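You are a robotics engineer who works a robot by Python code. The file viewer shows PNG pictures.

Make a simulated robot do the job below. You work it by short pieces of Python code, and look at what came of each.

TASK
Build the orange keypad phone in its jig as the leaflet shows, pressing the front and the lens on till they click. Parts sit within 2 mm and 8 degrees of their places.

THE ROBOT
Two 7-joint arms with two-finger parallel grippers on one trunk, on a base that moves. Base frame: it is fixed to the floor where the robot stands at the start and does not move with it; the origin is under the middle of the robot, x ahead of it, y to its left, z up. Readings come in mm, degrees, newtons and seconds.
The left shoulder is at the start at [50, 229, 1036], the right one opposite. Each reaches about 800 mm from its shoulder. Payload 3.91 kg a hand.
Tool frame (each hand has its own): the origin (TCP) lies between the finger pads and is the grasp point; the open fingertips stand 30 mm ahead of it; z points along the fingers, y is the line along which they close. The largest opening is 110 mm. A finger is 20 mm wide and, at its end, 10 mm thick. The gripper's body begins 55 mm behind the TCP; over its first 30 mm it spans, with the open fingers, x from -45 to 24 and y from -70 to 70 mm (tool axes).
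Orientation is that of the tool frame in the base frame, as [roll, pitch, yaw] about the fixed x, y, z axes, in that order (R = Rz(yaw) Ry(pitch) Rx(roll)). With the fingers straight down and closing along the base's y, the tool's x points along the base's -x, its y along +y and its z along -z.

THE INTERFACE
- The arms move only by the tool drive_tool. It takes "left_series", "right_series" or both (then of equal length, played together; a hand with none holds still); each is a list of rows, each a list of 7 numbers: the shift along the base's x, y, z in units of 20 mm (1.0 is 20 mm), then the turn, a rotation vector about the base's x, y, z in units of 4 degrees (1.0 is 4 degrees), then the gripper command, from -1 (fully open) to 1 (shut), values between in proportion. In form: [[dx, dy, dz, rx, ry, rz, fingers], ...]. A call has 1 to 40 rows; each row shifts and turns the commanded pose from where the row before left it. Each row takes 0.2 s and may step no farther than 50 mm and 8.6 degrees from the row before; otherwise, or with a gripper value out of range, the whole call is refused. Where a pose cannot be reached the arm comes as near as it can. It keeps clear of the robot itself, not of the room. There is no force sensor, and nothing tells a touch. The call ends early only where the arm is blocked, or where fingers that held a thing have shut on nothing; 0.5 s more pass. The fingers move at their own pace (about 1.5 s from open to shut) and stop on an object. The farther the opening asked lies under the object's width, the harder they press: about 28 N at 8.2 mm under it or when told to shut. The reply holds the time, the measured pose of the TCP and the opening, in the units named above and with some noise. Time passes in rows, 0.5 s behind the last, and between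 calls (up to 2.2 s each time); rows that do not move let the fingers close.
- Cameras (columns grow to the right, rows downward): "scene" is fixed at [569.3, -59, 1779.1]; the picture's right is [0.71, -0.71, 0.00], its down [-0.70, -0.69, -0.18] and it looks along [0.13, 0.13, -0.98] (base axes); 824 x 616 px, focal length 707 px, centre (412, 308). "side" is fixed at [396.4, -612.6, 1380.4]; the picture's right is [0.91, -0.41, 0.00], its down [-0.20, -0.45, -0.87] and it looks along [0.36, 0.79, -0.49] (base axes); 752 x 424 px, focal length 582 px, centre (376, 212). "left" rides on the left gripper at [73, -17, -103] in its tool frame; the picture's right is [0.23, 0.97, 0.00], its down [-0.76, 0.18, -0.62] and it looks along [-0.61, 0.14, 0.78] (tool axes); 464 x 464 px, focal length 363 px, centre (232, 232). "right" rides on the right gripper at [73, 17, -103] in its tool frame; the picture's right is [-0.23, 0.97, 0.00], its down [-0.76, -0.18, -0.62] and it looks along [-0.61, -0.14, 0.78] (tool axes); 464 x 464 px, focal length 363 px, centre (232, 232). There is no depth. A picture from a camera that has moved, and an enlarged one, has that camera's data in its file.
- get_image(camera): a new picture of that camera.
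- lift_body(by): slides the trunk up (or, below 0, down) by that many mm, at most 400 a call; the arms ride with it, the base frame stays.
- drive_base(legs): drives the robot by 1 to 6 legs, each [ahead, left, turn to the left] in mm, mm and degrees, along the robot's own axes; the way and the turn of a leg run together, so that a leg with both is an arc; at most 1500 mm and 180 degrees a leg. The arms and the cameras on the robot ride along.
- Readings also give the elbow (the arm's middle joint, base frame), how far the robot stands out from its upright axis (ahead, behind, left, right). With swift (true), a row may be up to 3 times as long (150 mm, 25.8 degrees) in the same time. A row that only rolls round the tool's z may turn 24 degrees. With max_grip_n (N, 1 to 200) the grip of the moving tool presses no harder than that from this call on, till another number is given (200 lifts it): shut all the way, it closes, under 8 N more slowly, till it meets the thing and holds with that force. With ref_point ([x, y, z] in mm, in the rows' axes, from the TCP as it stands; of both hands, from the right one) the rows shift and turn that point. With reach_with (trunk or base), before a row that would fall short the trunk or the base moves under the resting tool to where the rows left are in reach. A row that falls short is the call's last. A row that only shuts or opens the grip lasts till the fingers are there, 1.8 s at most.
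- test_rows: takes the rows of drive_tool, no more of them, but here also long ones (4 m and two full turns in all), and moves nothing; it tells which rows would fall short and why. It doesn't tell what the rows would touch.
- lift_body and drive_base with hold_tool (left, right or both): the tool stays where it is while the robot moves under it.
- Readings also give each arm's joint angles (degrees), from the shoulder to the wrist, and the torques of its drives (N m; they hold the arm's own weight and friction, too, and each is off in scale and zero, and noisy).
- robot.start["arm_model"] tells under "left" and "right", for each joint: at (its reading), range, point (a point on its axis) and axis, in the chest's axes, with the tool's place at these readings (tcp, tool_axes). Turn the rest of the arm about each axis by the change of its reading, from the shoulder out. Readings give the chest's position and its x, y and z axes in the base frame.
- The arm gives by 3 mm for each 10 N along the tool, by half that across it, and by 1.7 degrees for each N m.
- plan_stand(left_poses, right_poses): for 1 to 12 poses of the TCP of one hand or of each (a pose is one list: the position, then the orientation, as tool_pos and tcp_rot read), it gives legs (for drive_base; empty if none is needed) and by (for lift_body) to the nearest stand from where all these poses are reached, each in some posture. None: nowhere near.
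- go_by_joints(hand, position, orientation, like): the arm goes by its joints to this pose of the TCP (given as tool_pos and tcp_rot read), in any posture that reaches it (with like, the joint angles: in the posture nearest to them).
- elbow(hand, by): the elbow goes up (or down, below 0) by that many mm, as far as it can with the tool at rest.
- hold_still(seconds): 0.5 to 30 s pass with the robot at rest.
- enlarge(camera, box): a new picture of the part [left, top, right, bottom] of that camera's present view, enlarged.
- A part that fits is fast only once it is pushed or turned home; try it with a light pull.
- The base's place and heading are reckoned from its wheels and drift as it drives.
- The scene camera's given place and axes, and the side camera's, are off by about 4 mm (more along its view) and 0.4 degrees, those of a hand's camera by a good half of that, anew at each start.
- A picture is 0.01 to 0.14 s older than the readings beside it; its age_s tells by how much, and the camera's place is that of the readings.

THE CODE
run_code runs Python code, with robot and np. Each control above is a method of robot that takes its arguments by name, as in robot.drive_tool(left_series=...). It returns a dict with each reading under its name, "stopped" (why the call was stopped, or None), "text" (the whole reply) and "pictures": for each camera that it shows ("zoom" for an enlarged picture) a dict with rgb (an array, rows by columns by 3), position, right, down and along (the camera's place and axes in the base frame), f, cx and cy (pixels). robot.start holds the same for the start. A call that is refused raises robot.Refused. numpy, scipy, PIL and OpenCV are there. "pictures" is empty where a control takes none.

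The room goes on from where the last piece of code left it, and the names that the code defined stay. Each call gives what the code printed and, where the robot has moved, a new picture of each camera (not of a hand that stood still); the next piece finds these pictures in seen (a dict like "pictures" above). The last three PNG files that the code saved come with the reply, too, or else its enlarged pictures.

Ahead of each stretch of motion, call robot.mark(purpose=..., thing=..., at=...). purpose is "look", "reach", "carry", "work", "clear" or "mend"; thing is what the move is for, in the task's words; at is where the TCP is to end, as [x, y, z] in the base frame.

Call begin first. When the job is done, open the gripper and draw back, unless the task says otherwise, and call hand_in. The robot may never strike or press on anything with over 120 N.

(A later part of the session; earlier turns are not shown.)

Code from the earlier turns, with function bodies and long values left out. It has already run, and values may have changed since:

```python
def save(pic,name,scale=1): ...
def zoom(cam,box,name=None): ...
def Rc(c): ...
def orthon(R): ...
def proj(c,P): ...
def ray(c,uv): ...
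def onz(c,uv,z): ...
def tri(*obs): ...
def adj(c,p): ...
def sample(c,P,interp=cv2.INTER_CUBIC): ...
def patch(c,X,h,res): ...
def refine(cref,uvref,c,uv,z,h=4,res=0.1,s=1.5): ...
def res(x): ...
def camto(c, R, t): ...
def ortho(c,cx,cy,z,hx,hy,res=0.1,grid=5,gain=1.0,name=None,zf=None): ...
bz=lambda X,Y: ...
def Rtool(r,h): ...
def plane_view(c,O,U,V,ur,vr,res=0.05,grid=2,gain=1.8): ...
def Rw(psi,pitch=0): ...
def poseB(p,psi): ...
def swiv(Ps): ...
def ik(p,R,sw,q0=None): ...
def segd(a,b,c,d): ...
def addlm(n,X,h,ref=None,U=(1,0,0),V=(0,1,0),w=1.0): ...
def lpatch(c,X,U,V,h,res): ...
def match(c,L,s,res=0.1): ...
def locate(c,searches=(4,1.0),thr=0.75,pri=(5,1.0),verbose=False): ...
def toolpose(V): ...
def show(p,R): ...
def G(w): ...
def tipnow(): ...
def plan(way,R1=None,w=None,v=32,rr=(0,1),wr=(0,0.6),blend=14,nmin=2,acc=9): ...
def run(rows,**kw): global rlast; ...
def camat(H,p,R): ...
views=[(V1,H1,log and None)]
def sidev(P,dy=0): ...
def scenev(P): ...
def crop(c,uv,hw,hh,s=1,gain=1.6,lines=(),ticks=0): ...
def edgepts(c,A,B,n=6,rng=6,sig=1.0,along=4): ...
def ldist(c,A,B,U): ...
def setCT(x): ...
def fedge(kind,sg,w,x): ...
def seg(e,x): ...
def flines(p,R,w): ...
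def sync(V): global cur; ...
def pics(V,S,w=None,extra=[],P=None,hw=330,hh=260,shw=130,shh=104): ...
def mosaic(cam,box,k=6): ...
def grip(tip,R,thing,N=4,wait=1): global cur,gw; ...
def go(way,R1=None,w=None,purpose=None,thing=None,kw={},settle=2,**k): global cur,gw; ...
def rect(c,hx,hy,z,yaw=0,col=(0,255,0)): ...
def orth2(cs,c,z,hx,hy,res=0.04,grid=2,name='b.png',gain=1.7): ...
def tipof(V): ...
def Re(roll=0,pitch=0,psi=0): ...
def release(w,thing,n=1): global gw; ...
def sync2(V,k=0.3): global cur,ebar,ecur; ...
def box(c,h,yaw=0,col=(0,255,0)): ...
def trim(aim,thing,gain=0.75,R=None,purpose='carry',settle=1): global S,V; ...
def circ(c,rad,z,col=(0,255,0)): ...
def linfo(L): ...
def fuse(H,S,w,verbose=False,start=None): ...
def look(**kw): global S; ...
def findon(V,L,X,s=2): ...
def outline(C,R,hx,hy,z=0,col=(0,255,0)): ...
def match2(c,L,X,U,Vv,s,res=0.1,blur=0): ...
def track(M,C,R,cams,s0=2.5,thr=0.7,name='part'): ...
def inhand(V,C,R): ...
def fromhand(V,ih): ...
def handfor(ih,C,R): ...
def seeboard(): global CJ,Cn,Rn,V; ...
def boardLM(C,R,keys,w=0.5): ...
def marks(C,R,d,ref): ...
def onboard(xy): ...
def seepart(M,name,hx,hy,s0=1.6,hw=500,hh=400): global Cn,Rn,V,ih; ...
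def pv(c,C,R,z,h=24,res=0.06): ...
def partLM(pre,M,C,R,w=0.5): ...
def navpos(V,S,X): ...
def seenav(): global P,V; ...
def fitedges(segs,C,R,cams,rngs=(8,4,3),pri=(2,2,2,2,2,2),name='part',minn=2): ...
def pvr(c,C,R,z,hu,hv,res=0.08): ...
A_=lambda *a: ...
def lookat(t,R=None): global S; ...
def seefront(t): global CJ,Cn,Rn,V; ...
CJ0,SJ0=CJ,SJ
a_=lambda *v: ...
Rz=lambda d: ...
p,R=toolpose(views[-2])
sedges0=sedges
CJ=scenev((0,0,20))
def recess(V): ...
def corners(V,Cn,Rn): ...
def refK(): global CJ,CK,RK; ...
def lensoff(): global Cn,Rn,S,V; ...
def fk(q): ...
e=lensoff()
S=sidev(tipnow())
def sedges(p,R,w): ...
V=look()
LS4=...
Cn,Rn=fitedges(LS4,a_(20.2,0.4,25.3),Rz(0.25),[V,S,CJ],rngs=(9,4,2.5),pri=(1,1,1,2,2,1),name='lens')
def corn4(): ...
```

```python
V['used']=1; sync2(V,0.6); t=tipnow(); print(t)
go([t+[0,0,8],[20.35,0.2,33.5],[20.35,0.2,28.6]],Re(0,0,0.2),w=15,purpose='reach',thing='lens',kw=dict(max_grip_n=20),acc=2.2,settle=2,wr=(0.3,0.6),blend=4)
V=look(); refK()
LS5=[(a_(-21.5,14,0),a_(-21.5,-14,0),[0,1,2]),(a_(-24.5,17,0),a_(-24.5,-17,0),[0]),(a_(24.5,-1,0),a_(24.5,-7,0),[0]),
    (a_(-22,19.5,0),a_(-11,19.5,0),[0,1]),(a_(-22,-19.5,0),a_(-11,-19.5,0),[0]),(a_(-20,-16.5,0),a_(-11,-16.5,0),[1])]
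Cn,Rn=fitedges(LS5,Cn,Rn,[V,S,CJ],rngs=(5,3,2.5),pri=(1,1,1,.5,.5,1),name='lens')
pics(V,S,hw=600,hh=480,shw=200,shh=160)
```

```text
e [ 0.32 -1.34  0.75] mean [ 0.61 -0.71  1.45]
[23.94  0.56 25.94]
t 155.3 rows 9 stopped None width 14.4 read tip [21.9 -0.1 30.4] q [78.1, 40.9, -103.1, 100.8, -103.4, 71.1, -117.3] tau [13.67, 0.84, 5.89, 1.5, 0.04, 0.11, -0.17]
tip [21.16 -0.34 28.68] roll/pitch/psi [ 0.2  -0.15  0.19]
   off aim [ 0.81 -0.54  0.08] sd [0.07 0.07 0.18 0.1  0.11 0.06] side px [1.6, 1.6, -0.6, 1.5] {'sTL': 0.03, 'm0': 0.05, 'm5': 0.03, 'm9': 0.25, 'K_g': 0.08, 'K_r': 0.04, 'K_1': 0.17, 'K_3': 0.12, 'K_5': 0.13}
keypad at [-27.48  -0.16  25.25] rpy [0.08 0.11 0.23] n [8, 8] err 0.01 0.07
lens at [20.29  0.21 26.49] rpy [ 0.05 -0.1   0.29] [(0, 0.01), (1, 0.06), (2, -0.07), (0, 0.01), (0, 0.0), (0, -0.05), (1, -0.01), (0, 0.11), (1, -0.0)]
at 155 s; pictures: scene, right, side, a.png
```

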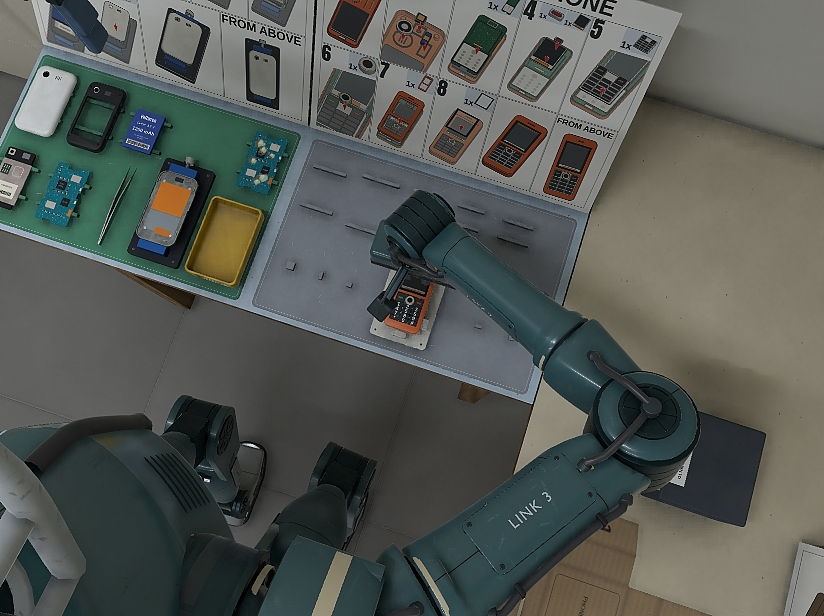

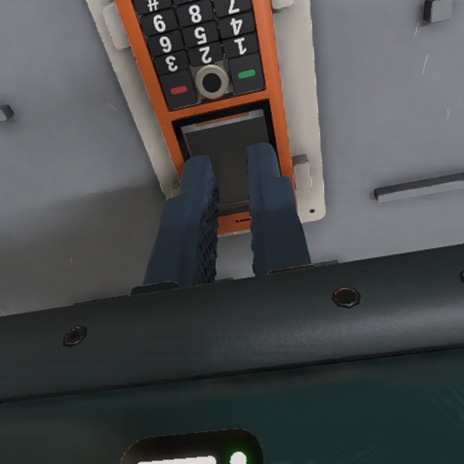

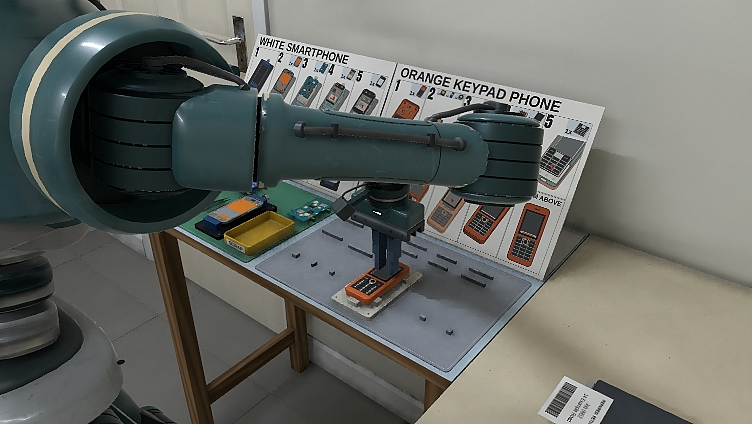

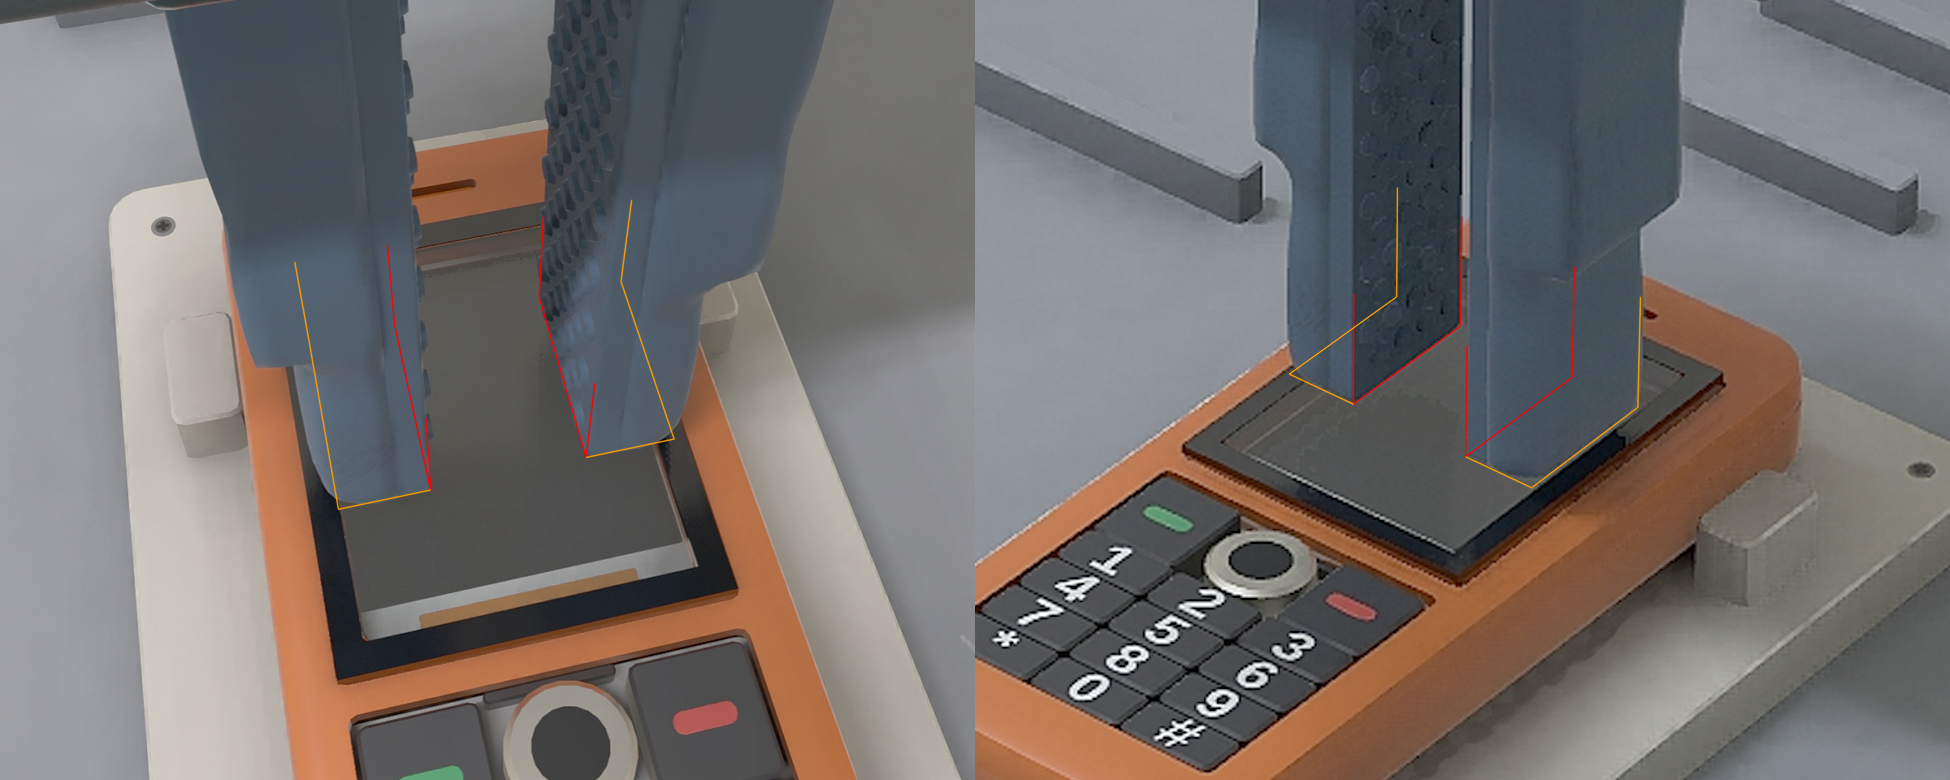

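```python
go([tipnow()+[0.05,-0.05,-6.2]],purpose='work',thing='lens',acc=1.6,settle=2)
def seelens(t,z):
    global V,S,Cn,Rn
    S=sidev(t); refK(); V=lookat(t)
    Cn,Rn=fitedges(LS5,a_(Cn[0],Cn[1],z),Rz(0.25),[V,S,CJ],rngs=(7,3,2.5),pri=(1,1,1,1,1,1),name='lens')
    pics(V,S,w=0,hw=600,hh=480,shw=200,shh=160)
    a=np.hstack([crop(V,proj(V,a_(x,y,24.7)),80,55,s=4)[::-1,::-1] for x,y in((-3,18),(-3,-18),(43,-3))])
    b=np.hstack([crop(S,proj(S,a_(x,y,24.7)),40,28,s=8) for x,y in((-3,18),(-3,-18),(43,-18))])
    save(np.vstack([a,b]),'b.png')
seelens((21.1,-0.4,26.0),25.3)
```

```text
t 156.8 rows 7 stopped None width 14.4 read tip [21.   0.1 26.5] q [77.7, 40.6, -103.2, 100.4, -103.8, 70.9, -117.2] tau [11.74, 0.55, 4.37, 0.73, -0.04, -0.12, -0.08]
keypad at [-27.66  -0.1   25.2 ] rpy [0.18 0.07 0.22] n [8, 8] err 0.02 0.09
tip [20.76  0.24 25.49] roll/pitch/psi [ 0.16 -0.1   0.29]
   off aim [0.36 0.09 3.09] sd [0.06 0.05 0.11 0.08 0.1  0.04] side px [0.6, 0.8, -0.7, 0.7] {'sTL': 0.03, 'm0': 0.02, 'm5': 0.04, 'm9': 0.01, 'K_g': 0.02, 'K_r': 0.02, 'K_1': 0.02, 'K_3': 0.03, 'K_5': 0.02}
lens at [20.14 -0.06 25.39] rpy [ 0.5  -0.22  0.51] [(0, -0.02), (1, 0.12), (2, -0.01), (0, -0.03), (0, 0.0), (0, -0.03), (1, -0.01), (0, 0.17), (1, -0.02)]
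at 157 s; pictures: scene, right, side, a.png, b.png
```

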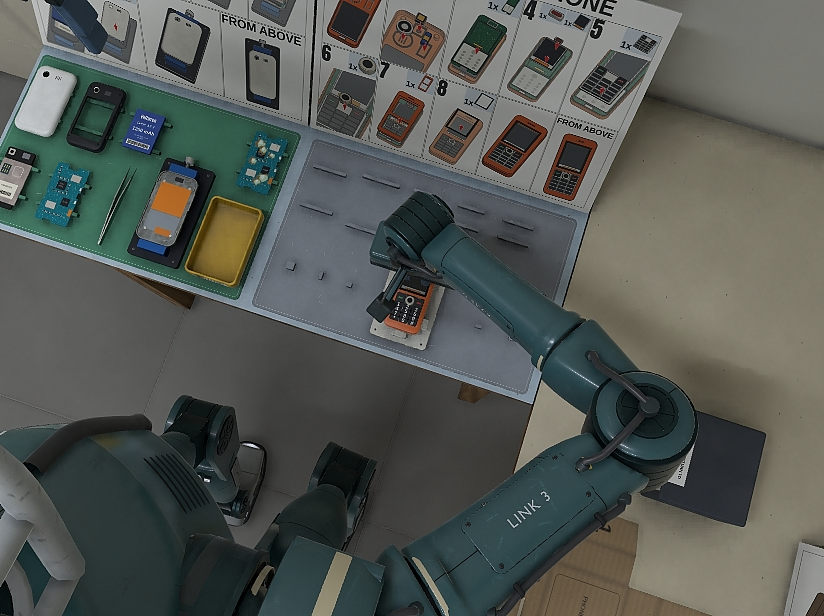

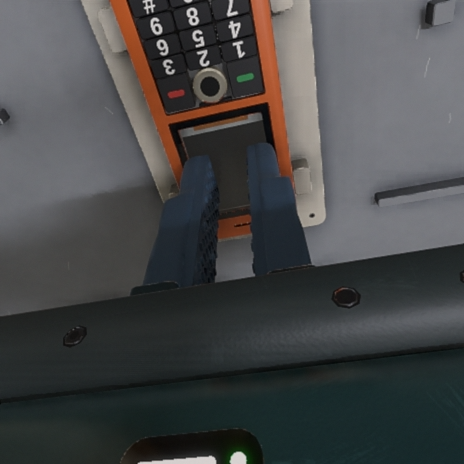

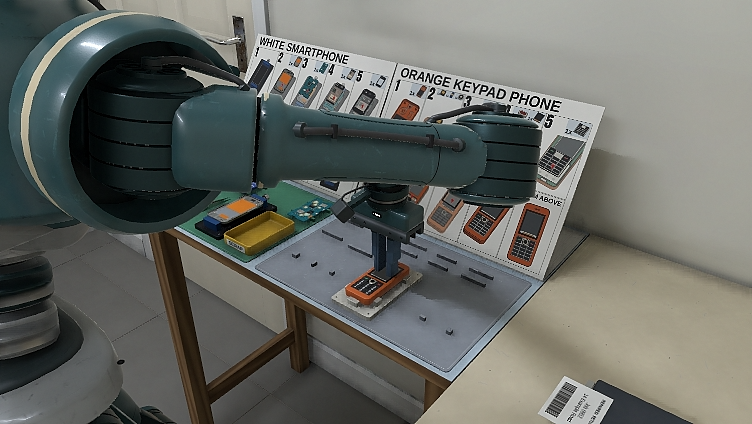

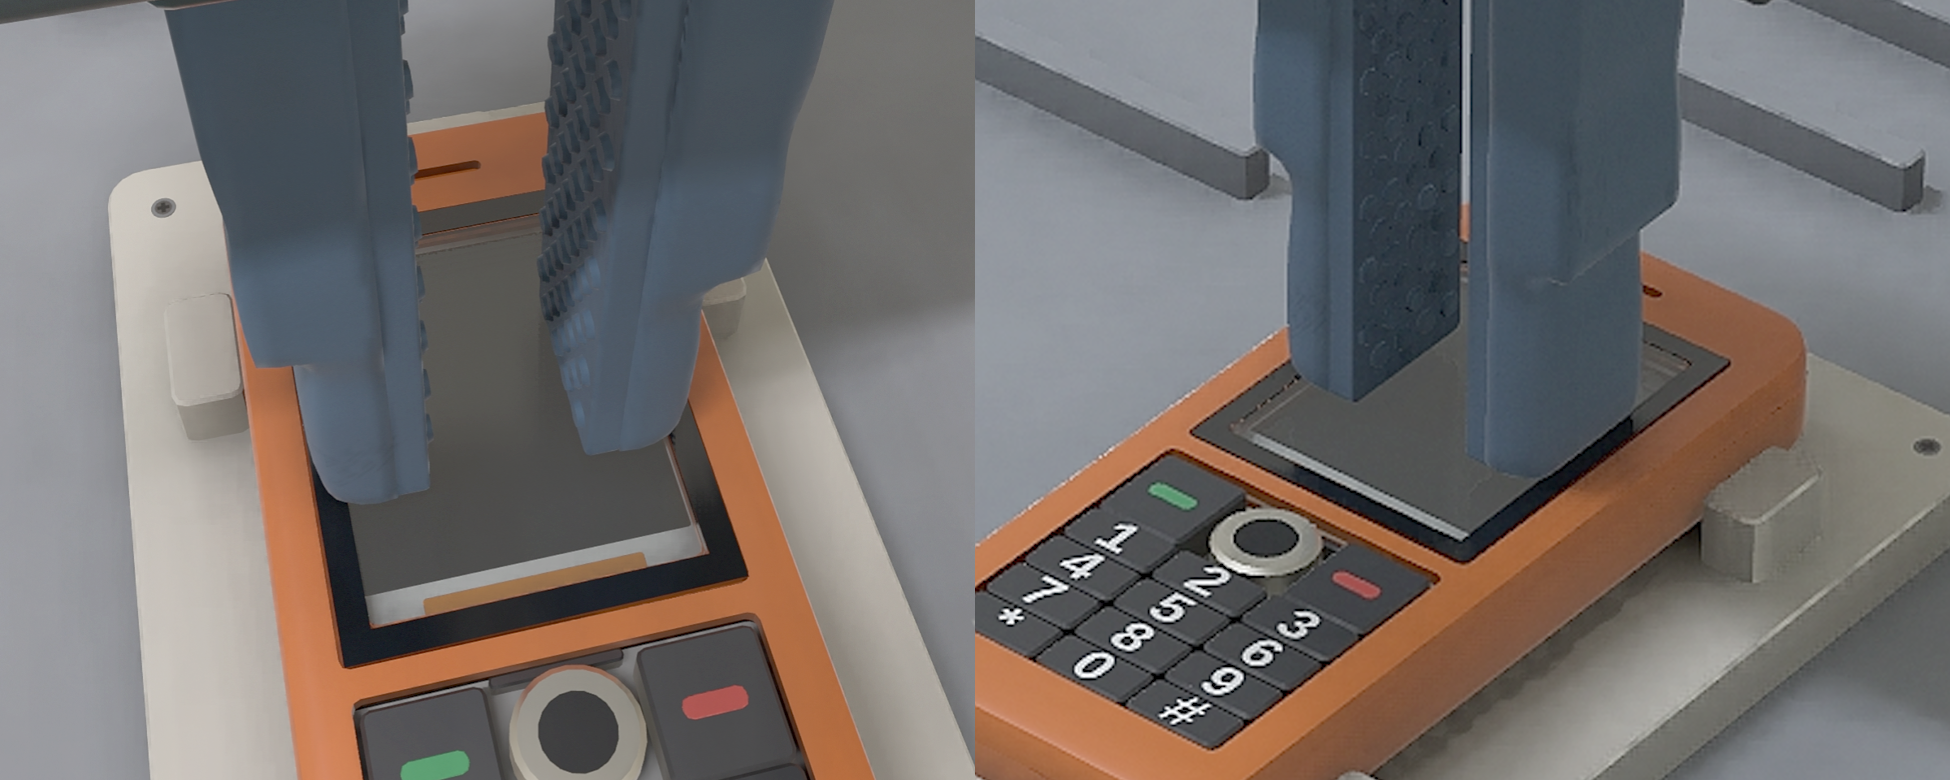

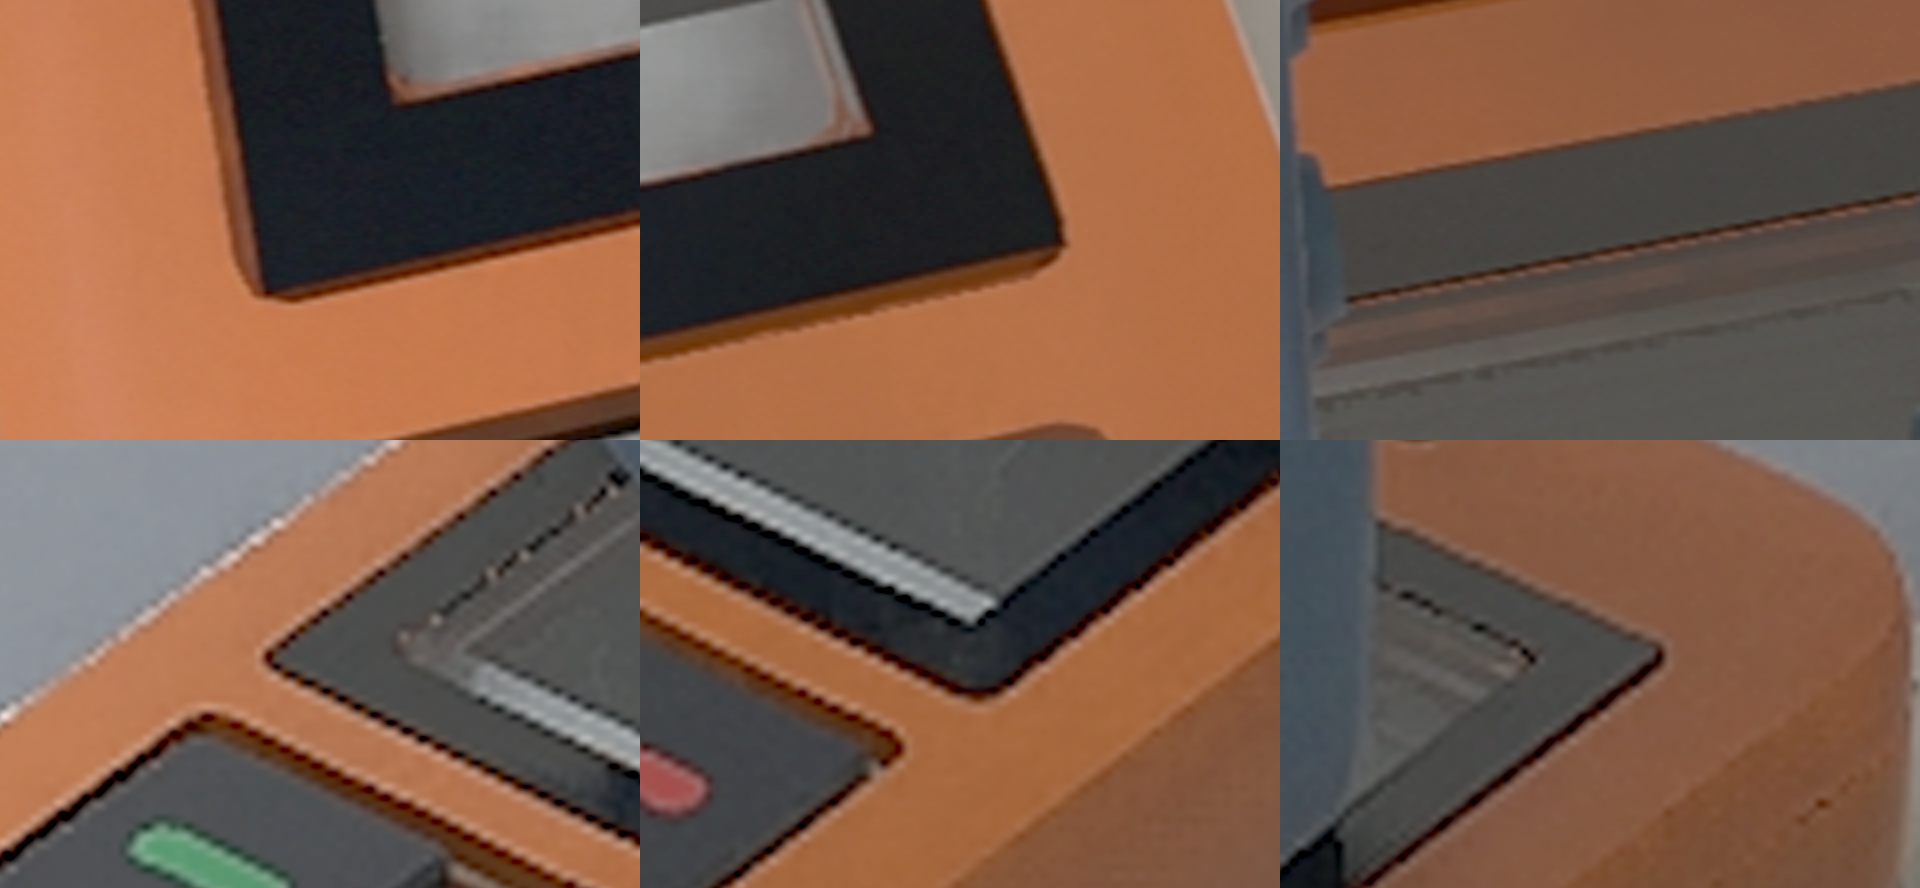

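```python
go([tipnow()+[0,0,-3.0]],purpose='work',thing='lens',acc=2.2,settle=2)
seelens((20.7,0.2,25.2),25.1)
```

```text
t 157.9 rows 5 stopped None width 14.4 read tip [21.2  0.3 26.4] q [77.6, 40.4, -103.2, 100.1, -103.6, 70.9, -117.4] tau [10.18, -0.42, 3.56, 0.22, -0.4, -0.67, -0.07]
keypad at [-27.44   0.09  25.2 ] rpy [0.21 0.13 0.26] n [8, 8] err 0.01 0.08
tip [21.01  0.5  25.36] roll/pitch/psi [ 0.12 -0.    0.3 ]
   off aim [0.61 0.35 5.96] sd [0.06 0.05 0.11 0.08 0.1  0.04] side px [0.6, 0.9, -0.6, 0.7] {'sTL': 0.03, 'm0': 0.03, 'm5': 0.03, 'm9': 0.01, 'K_g': 0.03, 'K_r': 0.02, 'K_1': 0.03, 'K_3': 0.05, 'K_5': 0.03}
lens at [20.4   0.19 25.34] rpy [ 0.57 -0.21  0.57] [(0, -0.01), (1, 0.12), (2, -0.01), (0, -0.03), (0, -0.0), (0, 0.0), (1, -0.03), (0, 0.22), (1, -0.02)]
at 158 s; pictures: scene, side, a.png, b.png
```

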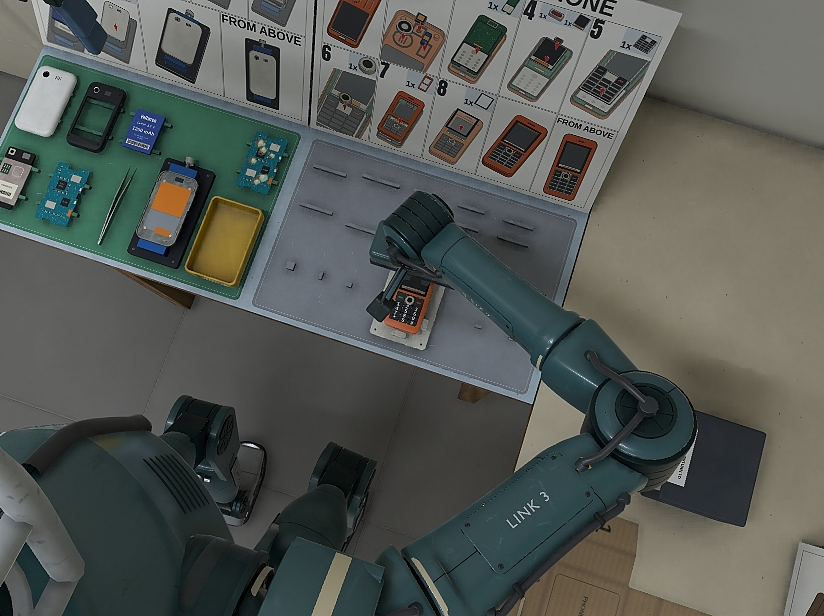

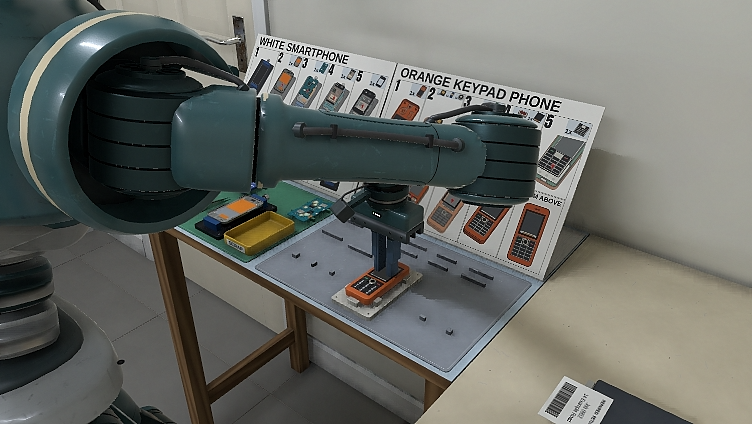

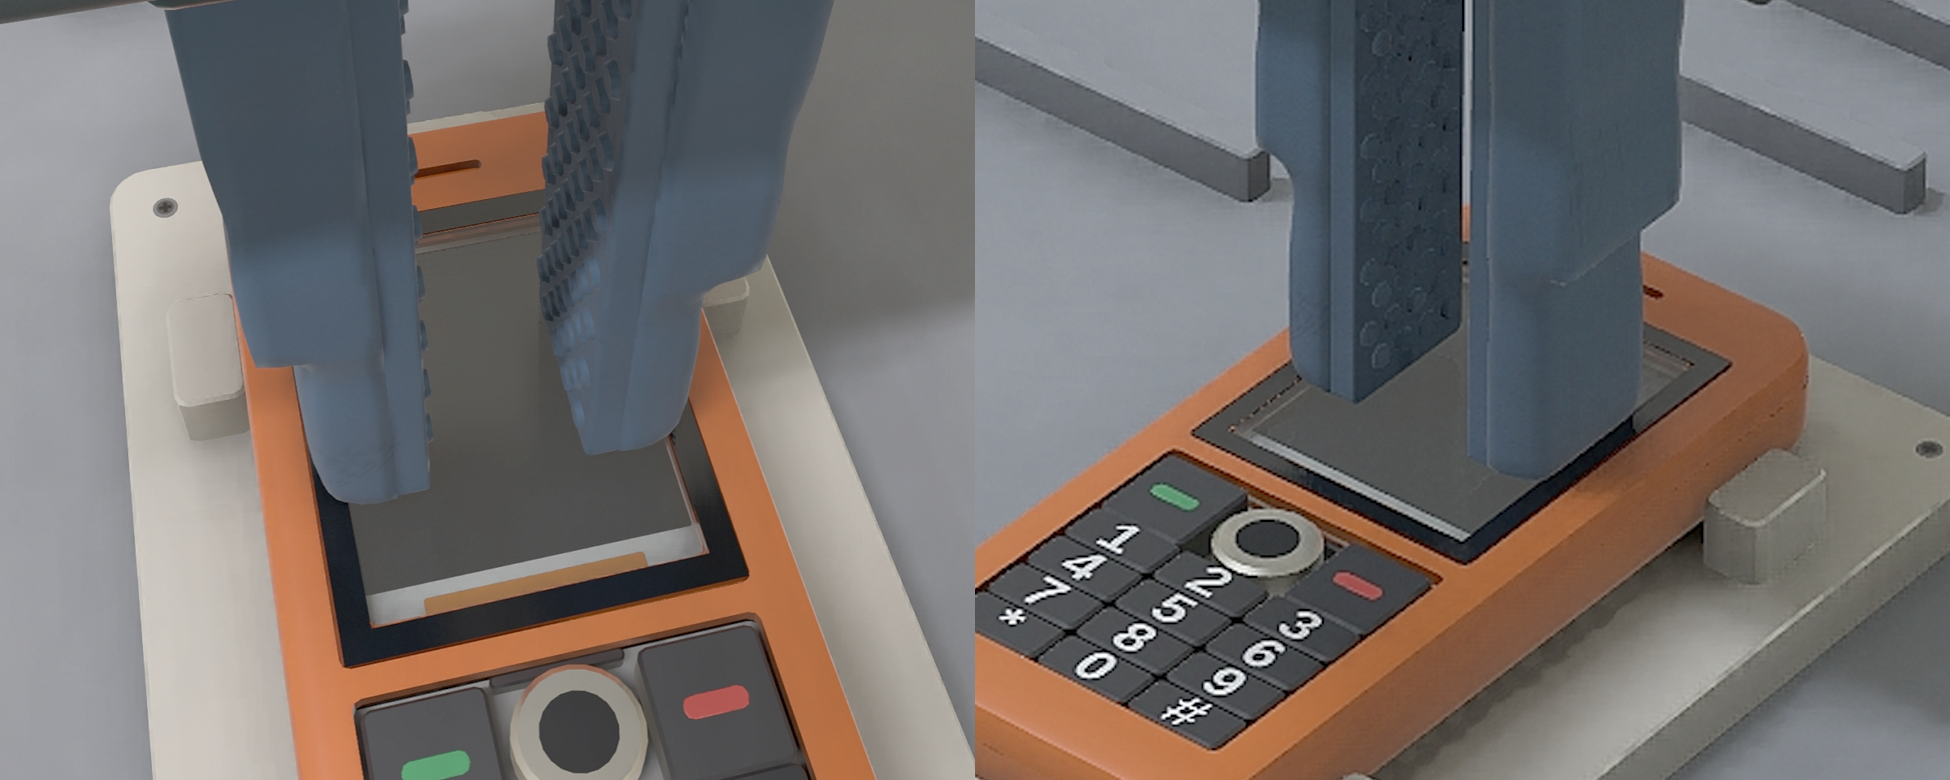

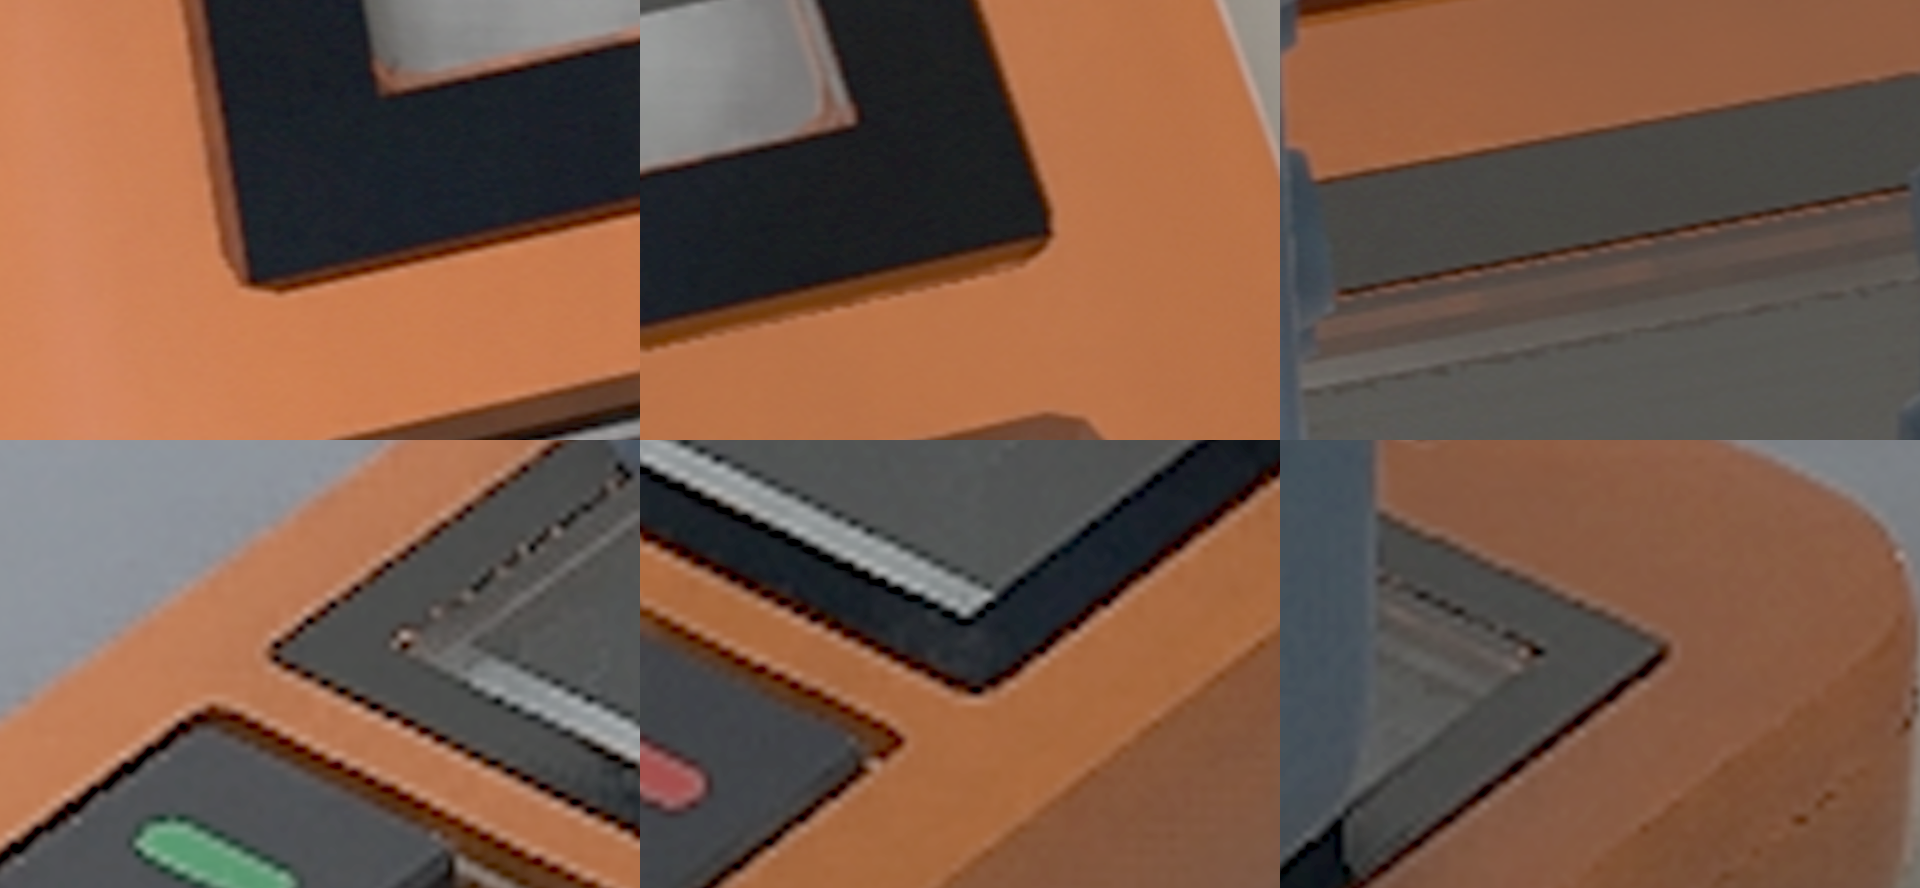

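```python
go([tipnow()+[0,0,15.0]],purpose='clear',thing='lens',acc=5,settle=0)
seelens(tipnow(),25.3)
```

```text
t 159.2 rows 5 stopped None width 14.4 read tip [21.5 -0.5 36.1] q [78.5, 41.1, -102.7, 101.5, -103.1, 71.8, -117.1] tau [14.21, 0.92, 6.06, 1.45, 0.11, 0.2, -0.09]
keypad at [-27.46  -0.29  25.27] rpy [0.06 0.04 0.3 ] n [8, 8] err 0.01 0.05
tip [20.63 -0.18 34.07] roll/pitch/psi [0.19 0.04 0.28]
   off aim [ 0.23 -0.33 -0.33] sd [0.06 0.05 0.11 0.06 0.08 0.04] side px [-0.3, 0.7, -0.8, 0.2] {'sTL': 0.05, 'm0': 0.13, 'm5': 0.02, 'm6': 0.05, 'm9': 0.06, 'K_g': 0.02, 'K_r': 0.01, 'K_1': 0.02, 'K_3': 0.04, 'K_5': 0.01}
lens at [20.41 -0.07 25.46] rpy [ 0.36 -0.41  0.63] [(0, -0.02), (1, 0.07), (2, 0.05), (0, -0.02), (0, -0.0), (0, 0.02), (1, -0.01), (1, -0.01)]
at 159 s; pictures: scene, right, side, a.png, b.png
```

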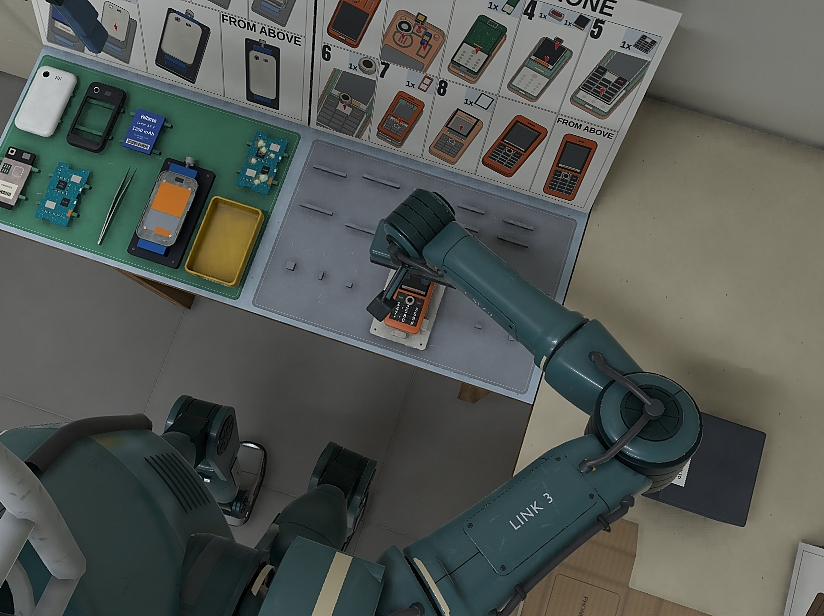

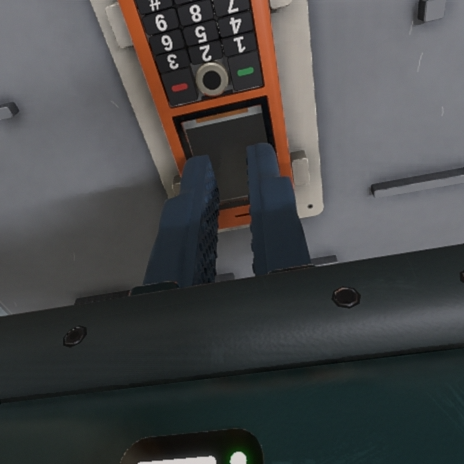

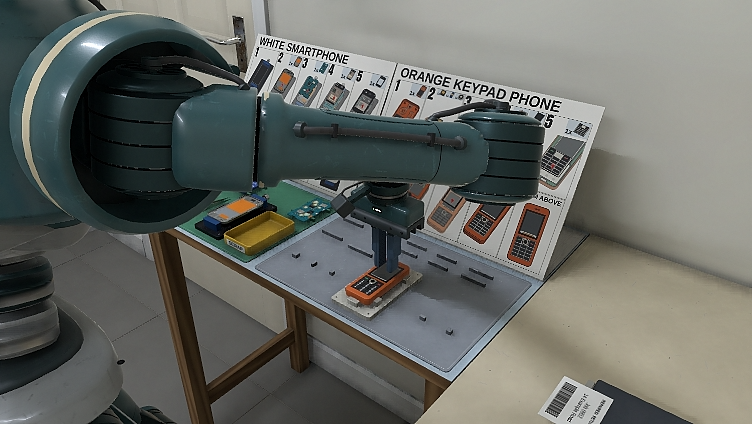

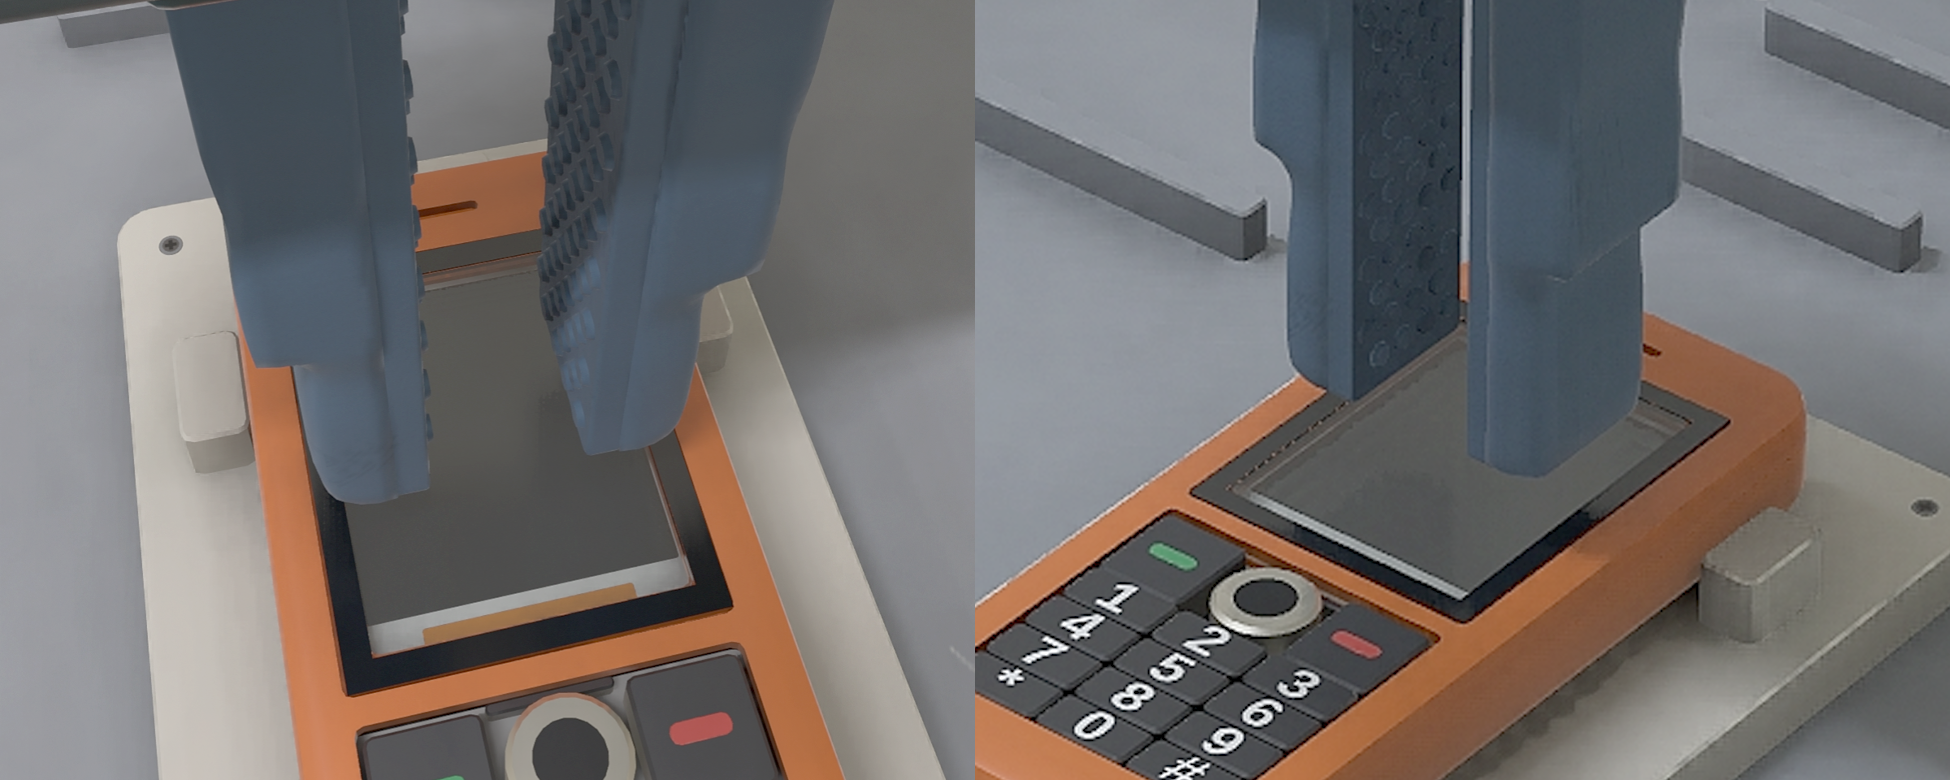

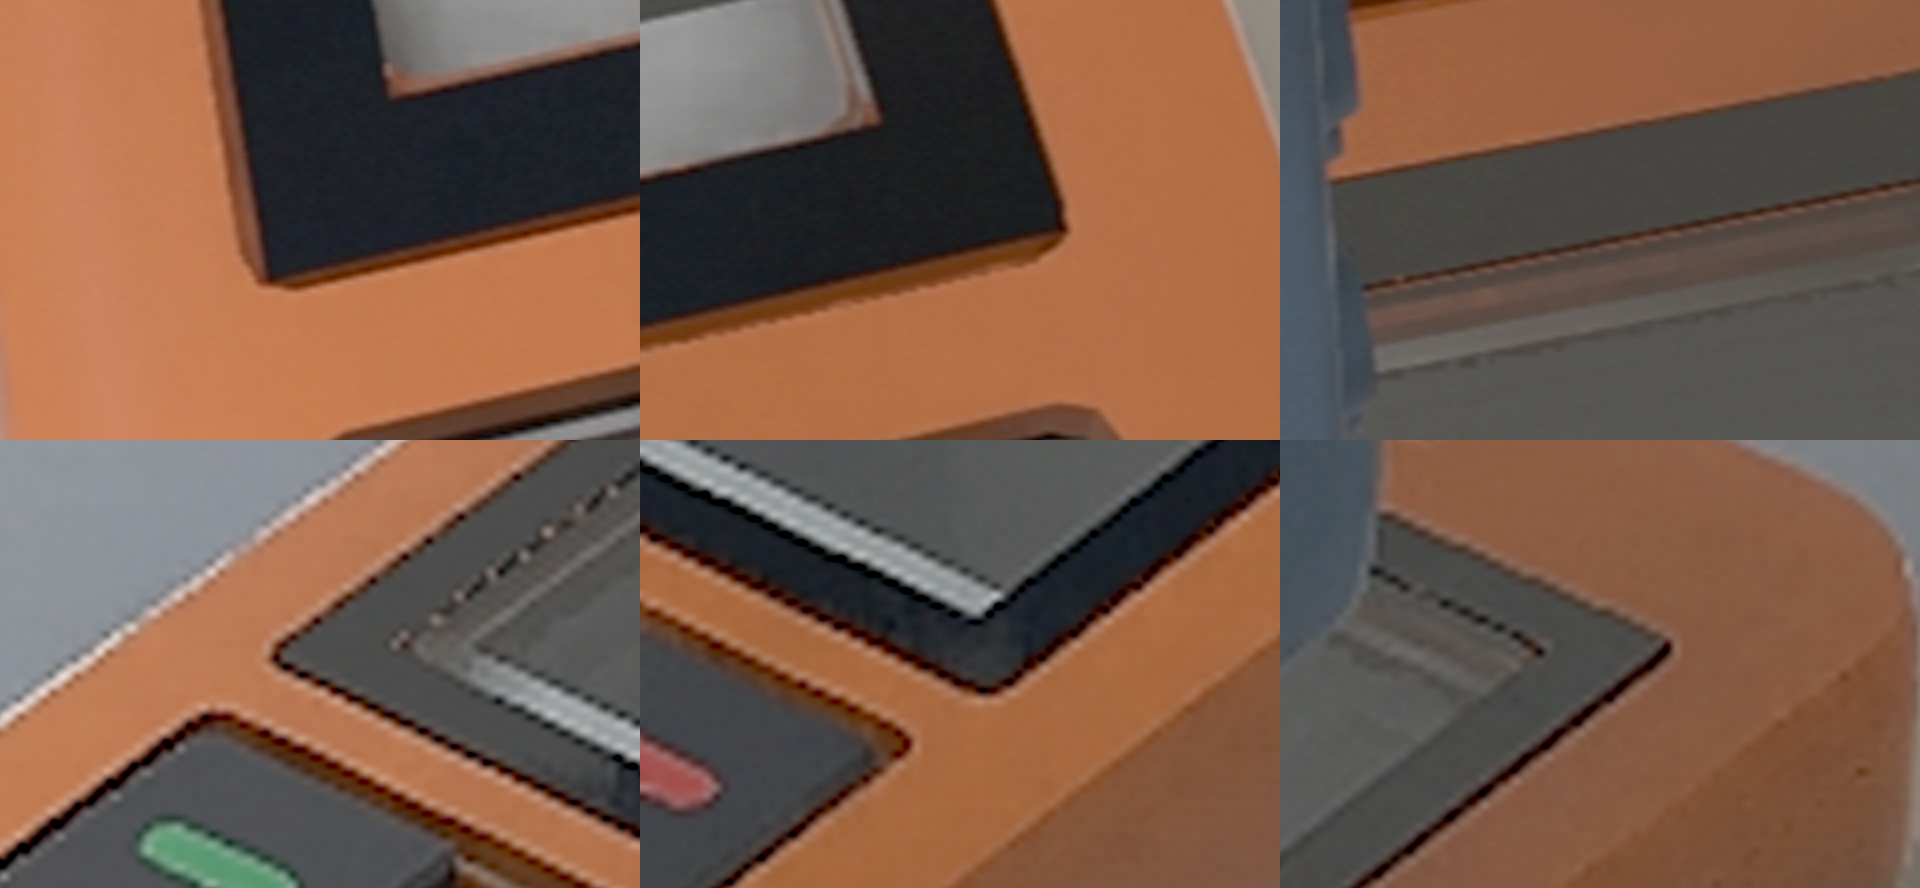

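```python
Vr=[v for v in views if abs(v['width']-43.9)<0.05][-1]
def cz(v,P): 
    im=crop(v,proj(v,a_(*P)),30,22,s=11)[::-1,::-1]; return im
save(np.vstack([np.hstack([cz(V,(-4,19.3,24.9)),cz(V,(-4,-19.3,24.9)),cz(V,(-7.3,-18,24.7))]),np.hstack([cz(Vr,(-4,19.5,24.9)),cz(Vr,(-4,-19.1,24.9)),cz(Vr,(43.5,-19.5,24.7))])]),'a.png')
p=zoom('scene',[420,95,600,205]); save(p['rgb'],'b.png')
# height of the front's face from the keypad window's near edge and the slot, seen by two cameras
for z in(24.4,24.7,25.0,25.3):
    o=[]
    for c in(SJ0,CJ0):
        U=edgepts(c,a_(-47.3,14,24.8),a_(-47.3,-14,24.8),n=9,rng=3,along=3)
        o.append(np.median([(c['position']+ray(c,u)*(z-c['position'][2])/ray(c,u)[2])[0] for u in U]))
    print(z,np.round(o,2))
```

```text
Traceback (most recent call last):
  File "code105", line 1, in <module>
    Vr=[v for v in views if abs(v['width']-43.9)<0.05][-1]
                                ~^^^^^^^^^
TypeError: tuple indices must be integers or slices, not str
at 159 s; pictures: none, as the robot has not moved
```

```python
Vr=[v for v in views if isinstance(v,dict) and abs(v.get('width',0)-43.9)<0.05][-1]
def cz(v,P): 
    im=crop(v,proj(v,a_(*P)),30,22,s=11)[::-1,::-1]; return im
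save(np.vstack([np.hstack([cz(V,(-4,19.3,24.9)),cz(V,(-4,-19.3,24.9)),cz(V,(-7.3,-18,24.7))]),np.hstack([cz(Vr,(-4,19.5,24.9)),cz(Vr,(-4,-19.1,24.9)),cz(Vr,(43.5,-19.5,24.7))])]),'a.png')
p=zoom('scene',[420,95,600,205]); save(p['rgb'],'b.png')
for z in(24.4,24.7,25.0,25.3):
    o=[]
    for c in(SJ0,CJ0):
        U=edgepts(c,a_(-47.3,14,24.8),a_(-47.3,-14,24.8),n=9,rng=3,along=3)
        o.append(np.median([(c['position']+ray(c,u)*(z-c['position'][2])/ray(c,u)[2])[0] for u in U]))
    print(z,np.round(o,2))
for z in(23.6,23.9,24.2,24.5):
    o=[]
    for c in(SJ0,CJ0):
        U=np.vstack([edgepts(c,a_(-0.85,15,24),a_(-0.85,12,24),n=3,rng=3,along=2),edgepts(c,a_(-0.85,-13.5,24),a_(-0.85,-15.3,24),n=3,rng=3,along=2)])
        o.append(np.mean([(c['position']+ray(c,u)*(z-c['position'][2])/ray(c,u)[2])[0] for u in U]))
    print('floor',z,np.round(o,2))
```

```text
24.4 [-46.72 -47.24]
24.7 [-47.02 -47.28]
25.0 [-47.32 -47.33]
25.3 [-47.61 -47.38]
floor 23.6 [-0.27 -0.82]
floor 23.9 [-0.6  -0.88]
floor 24.2 [-0.92 -0.94]
floor 24.5 [-1.24 -1.  ]
at 159 s; pictures: a.png, b.png
```

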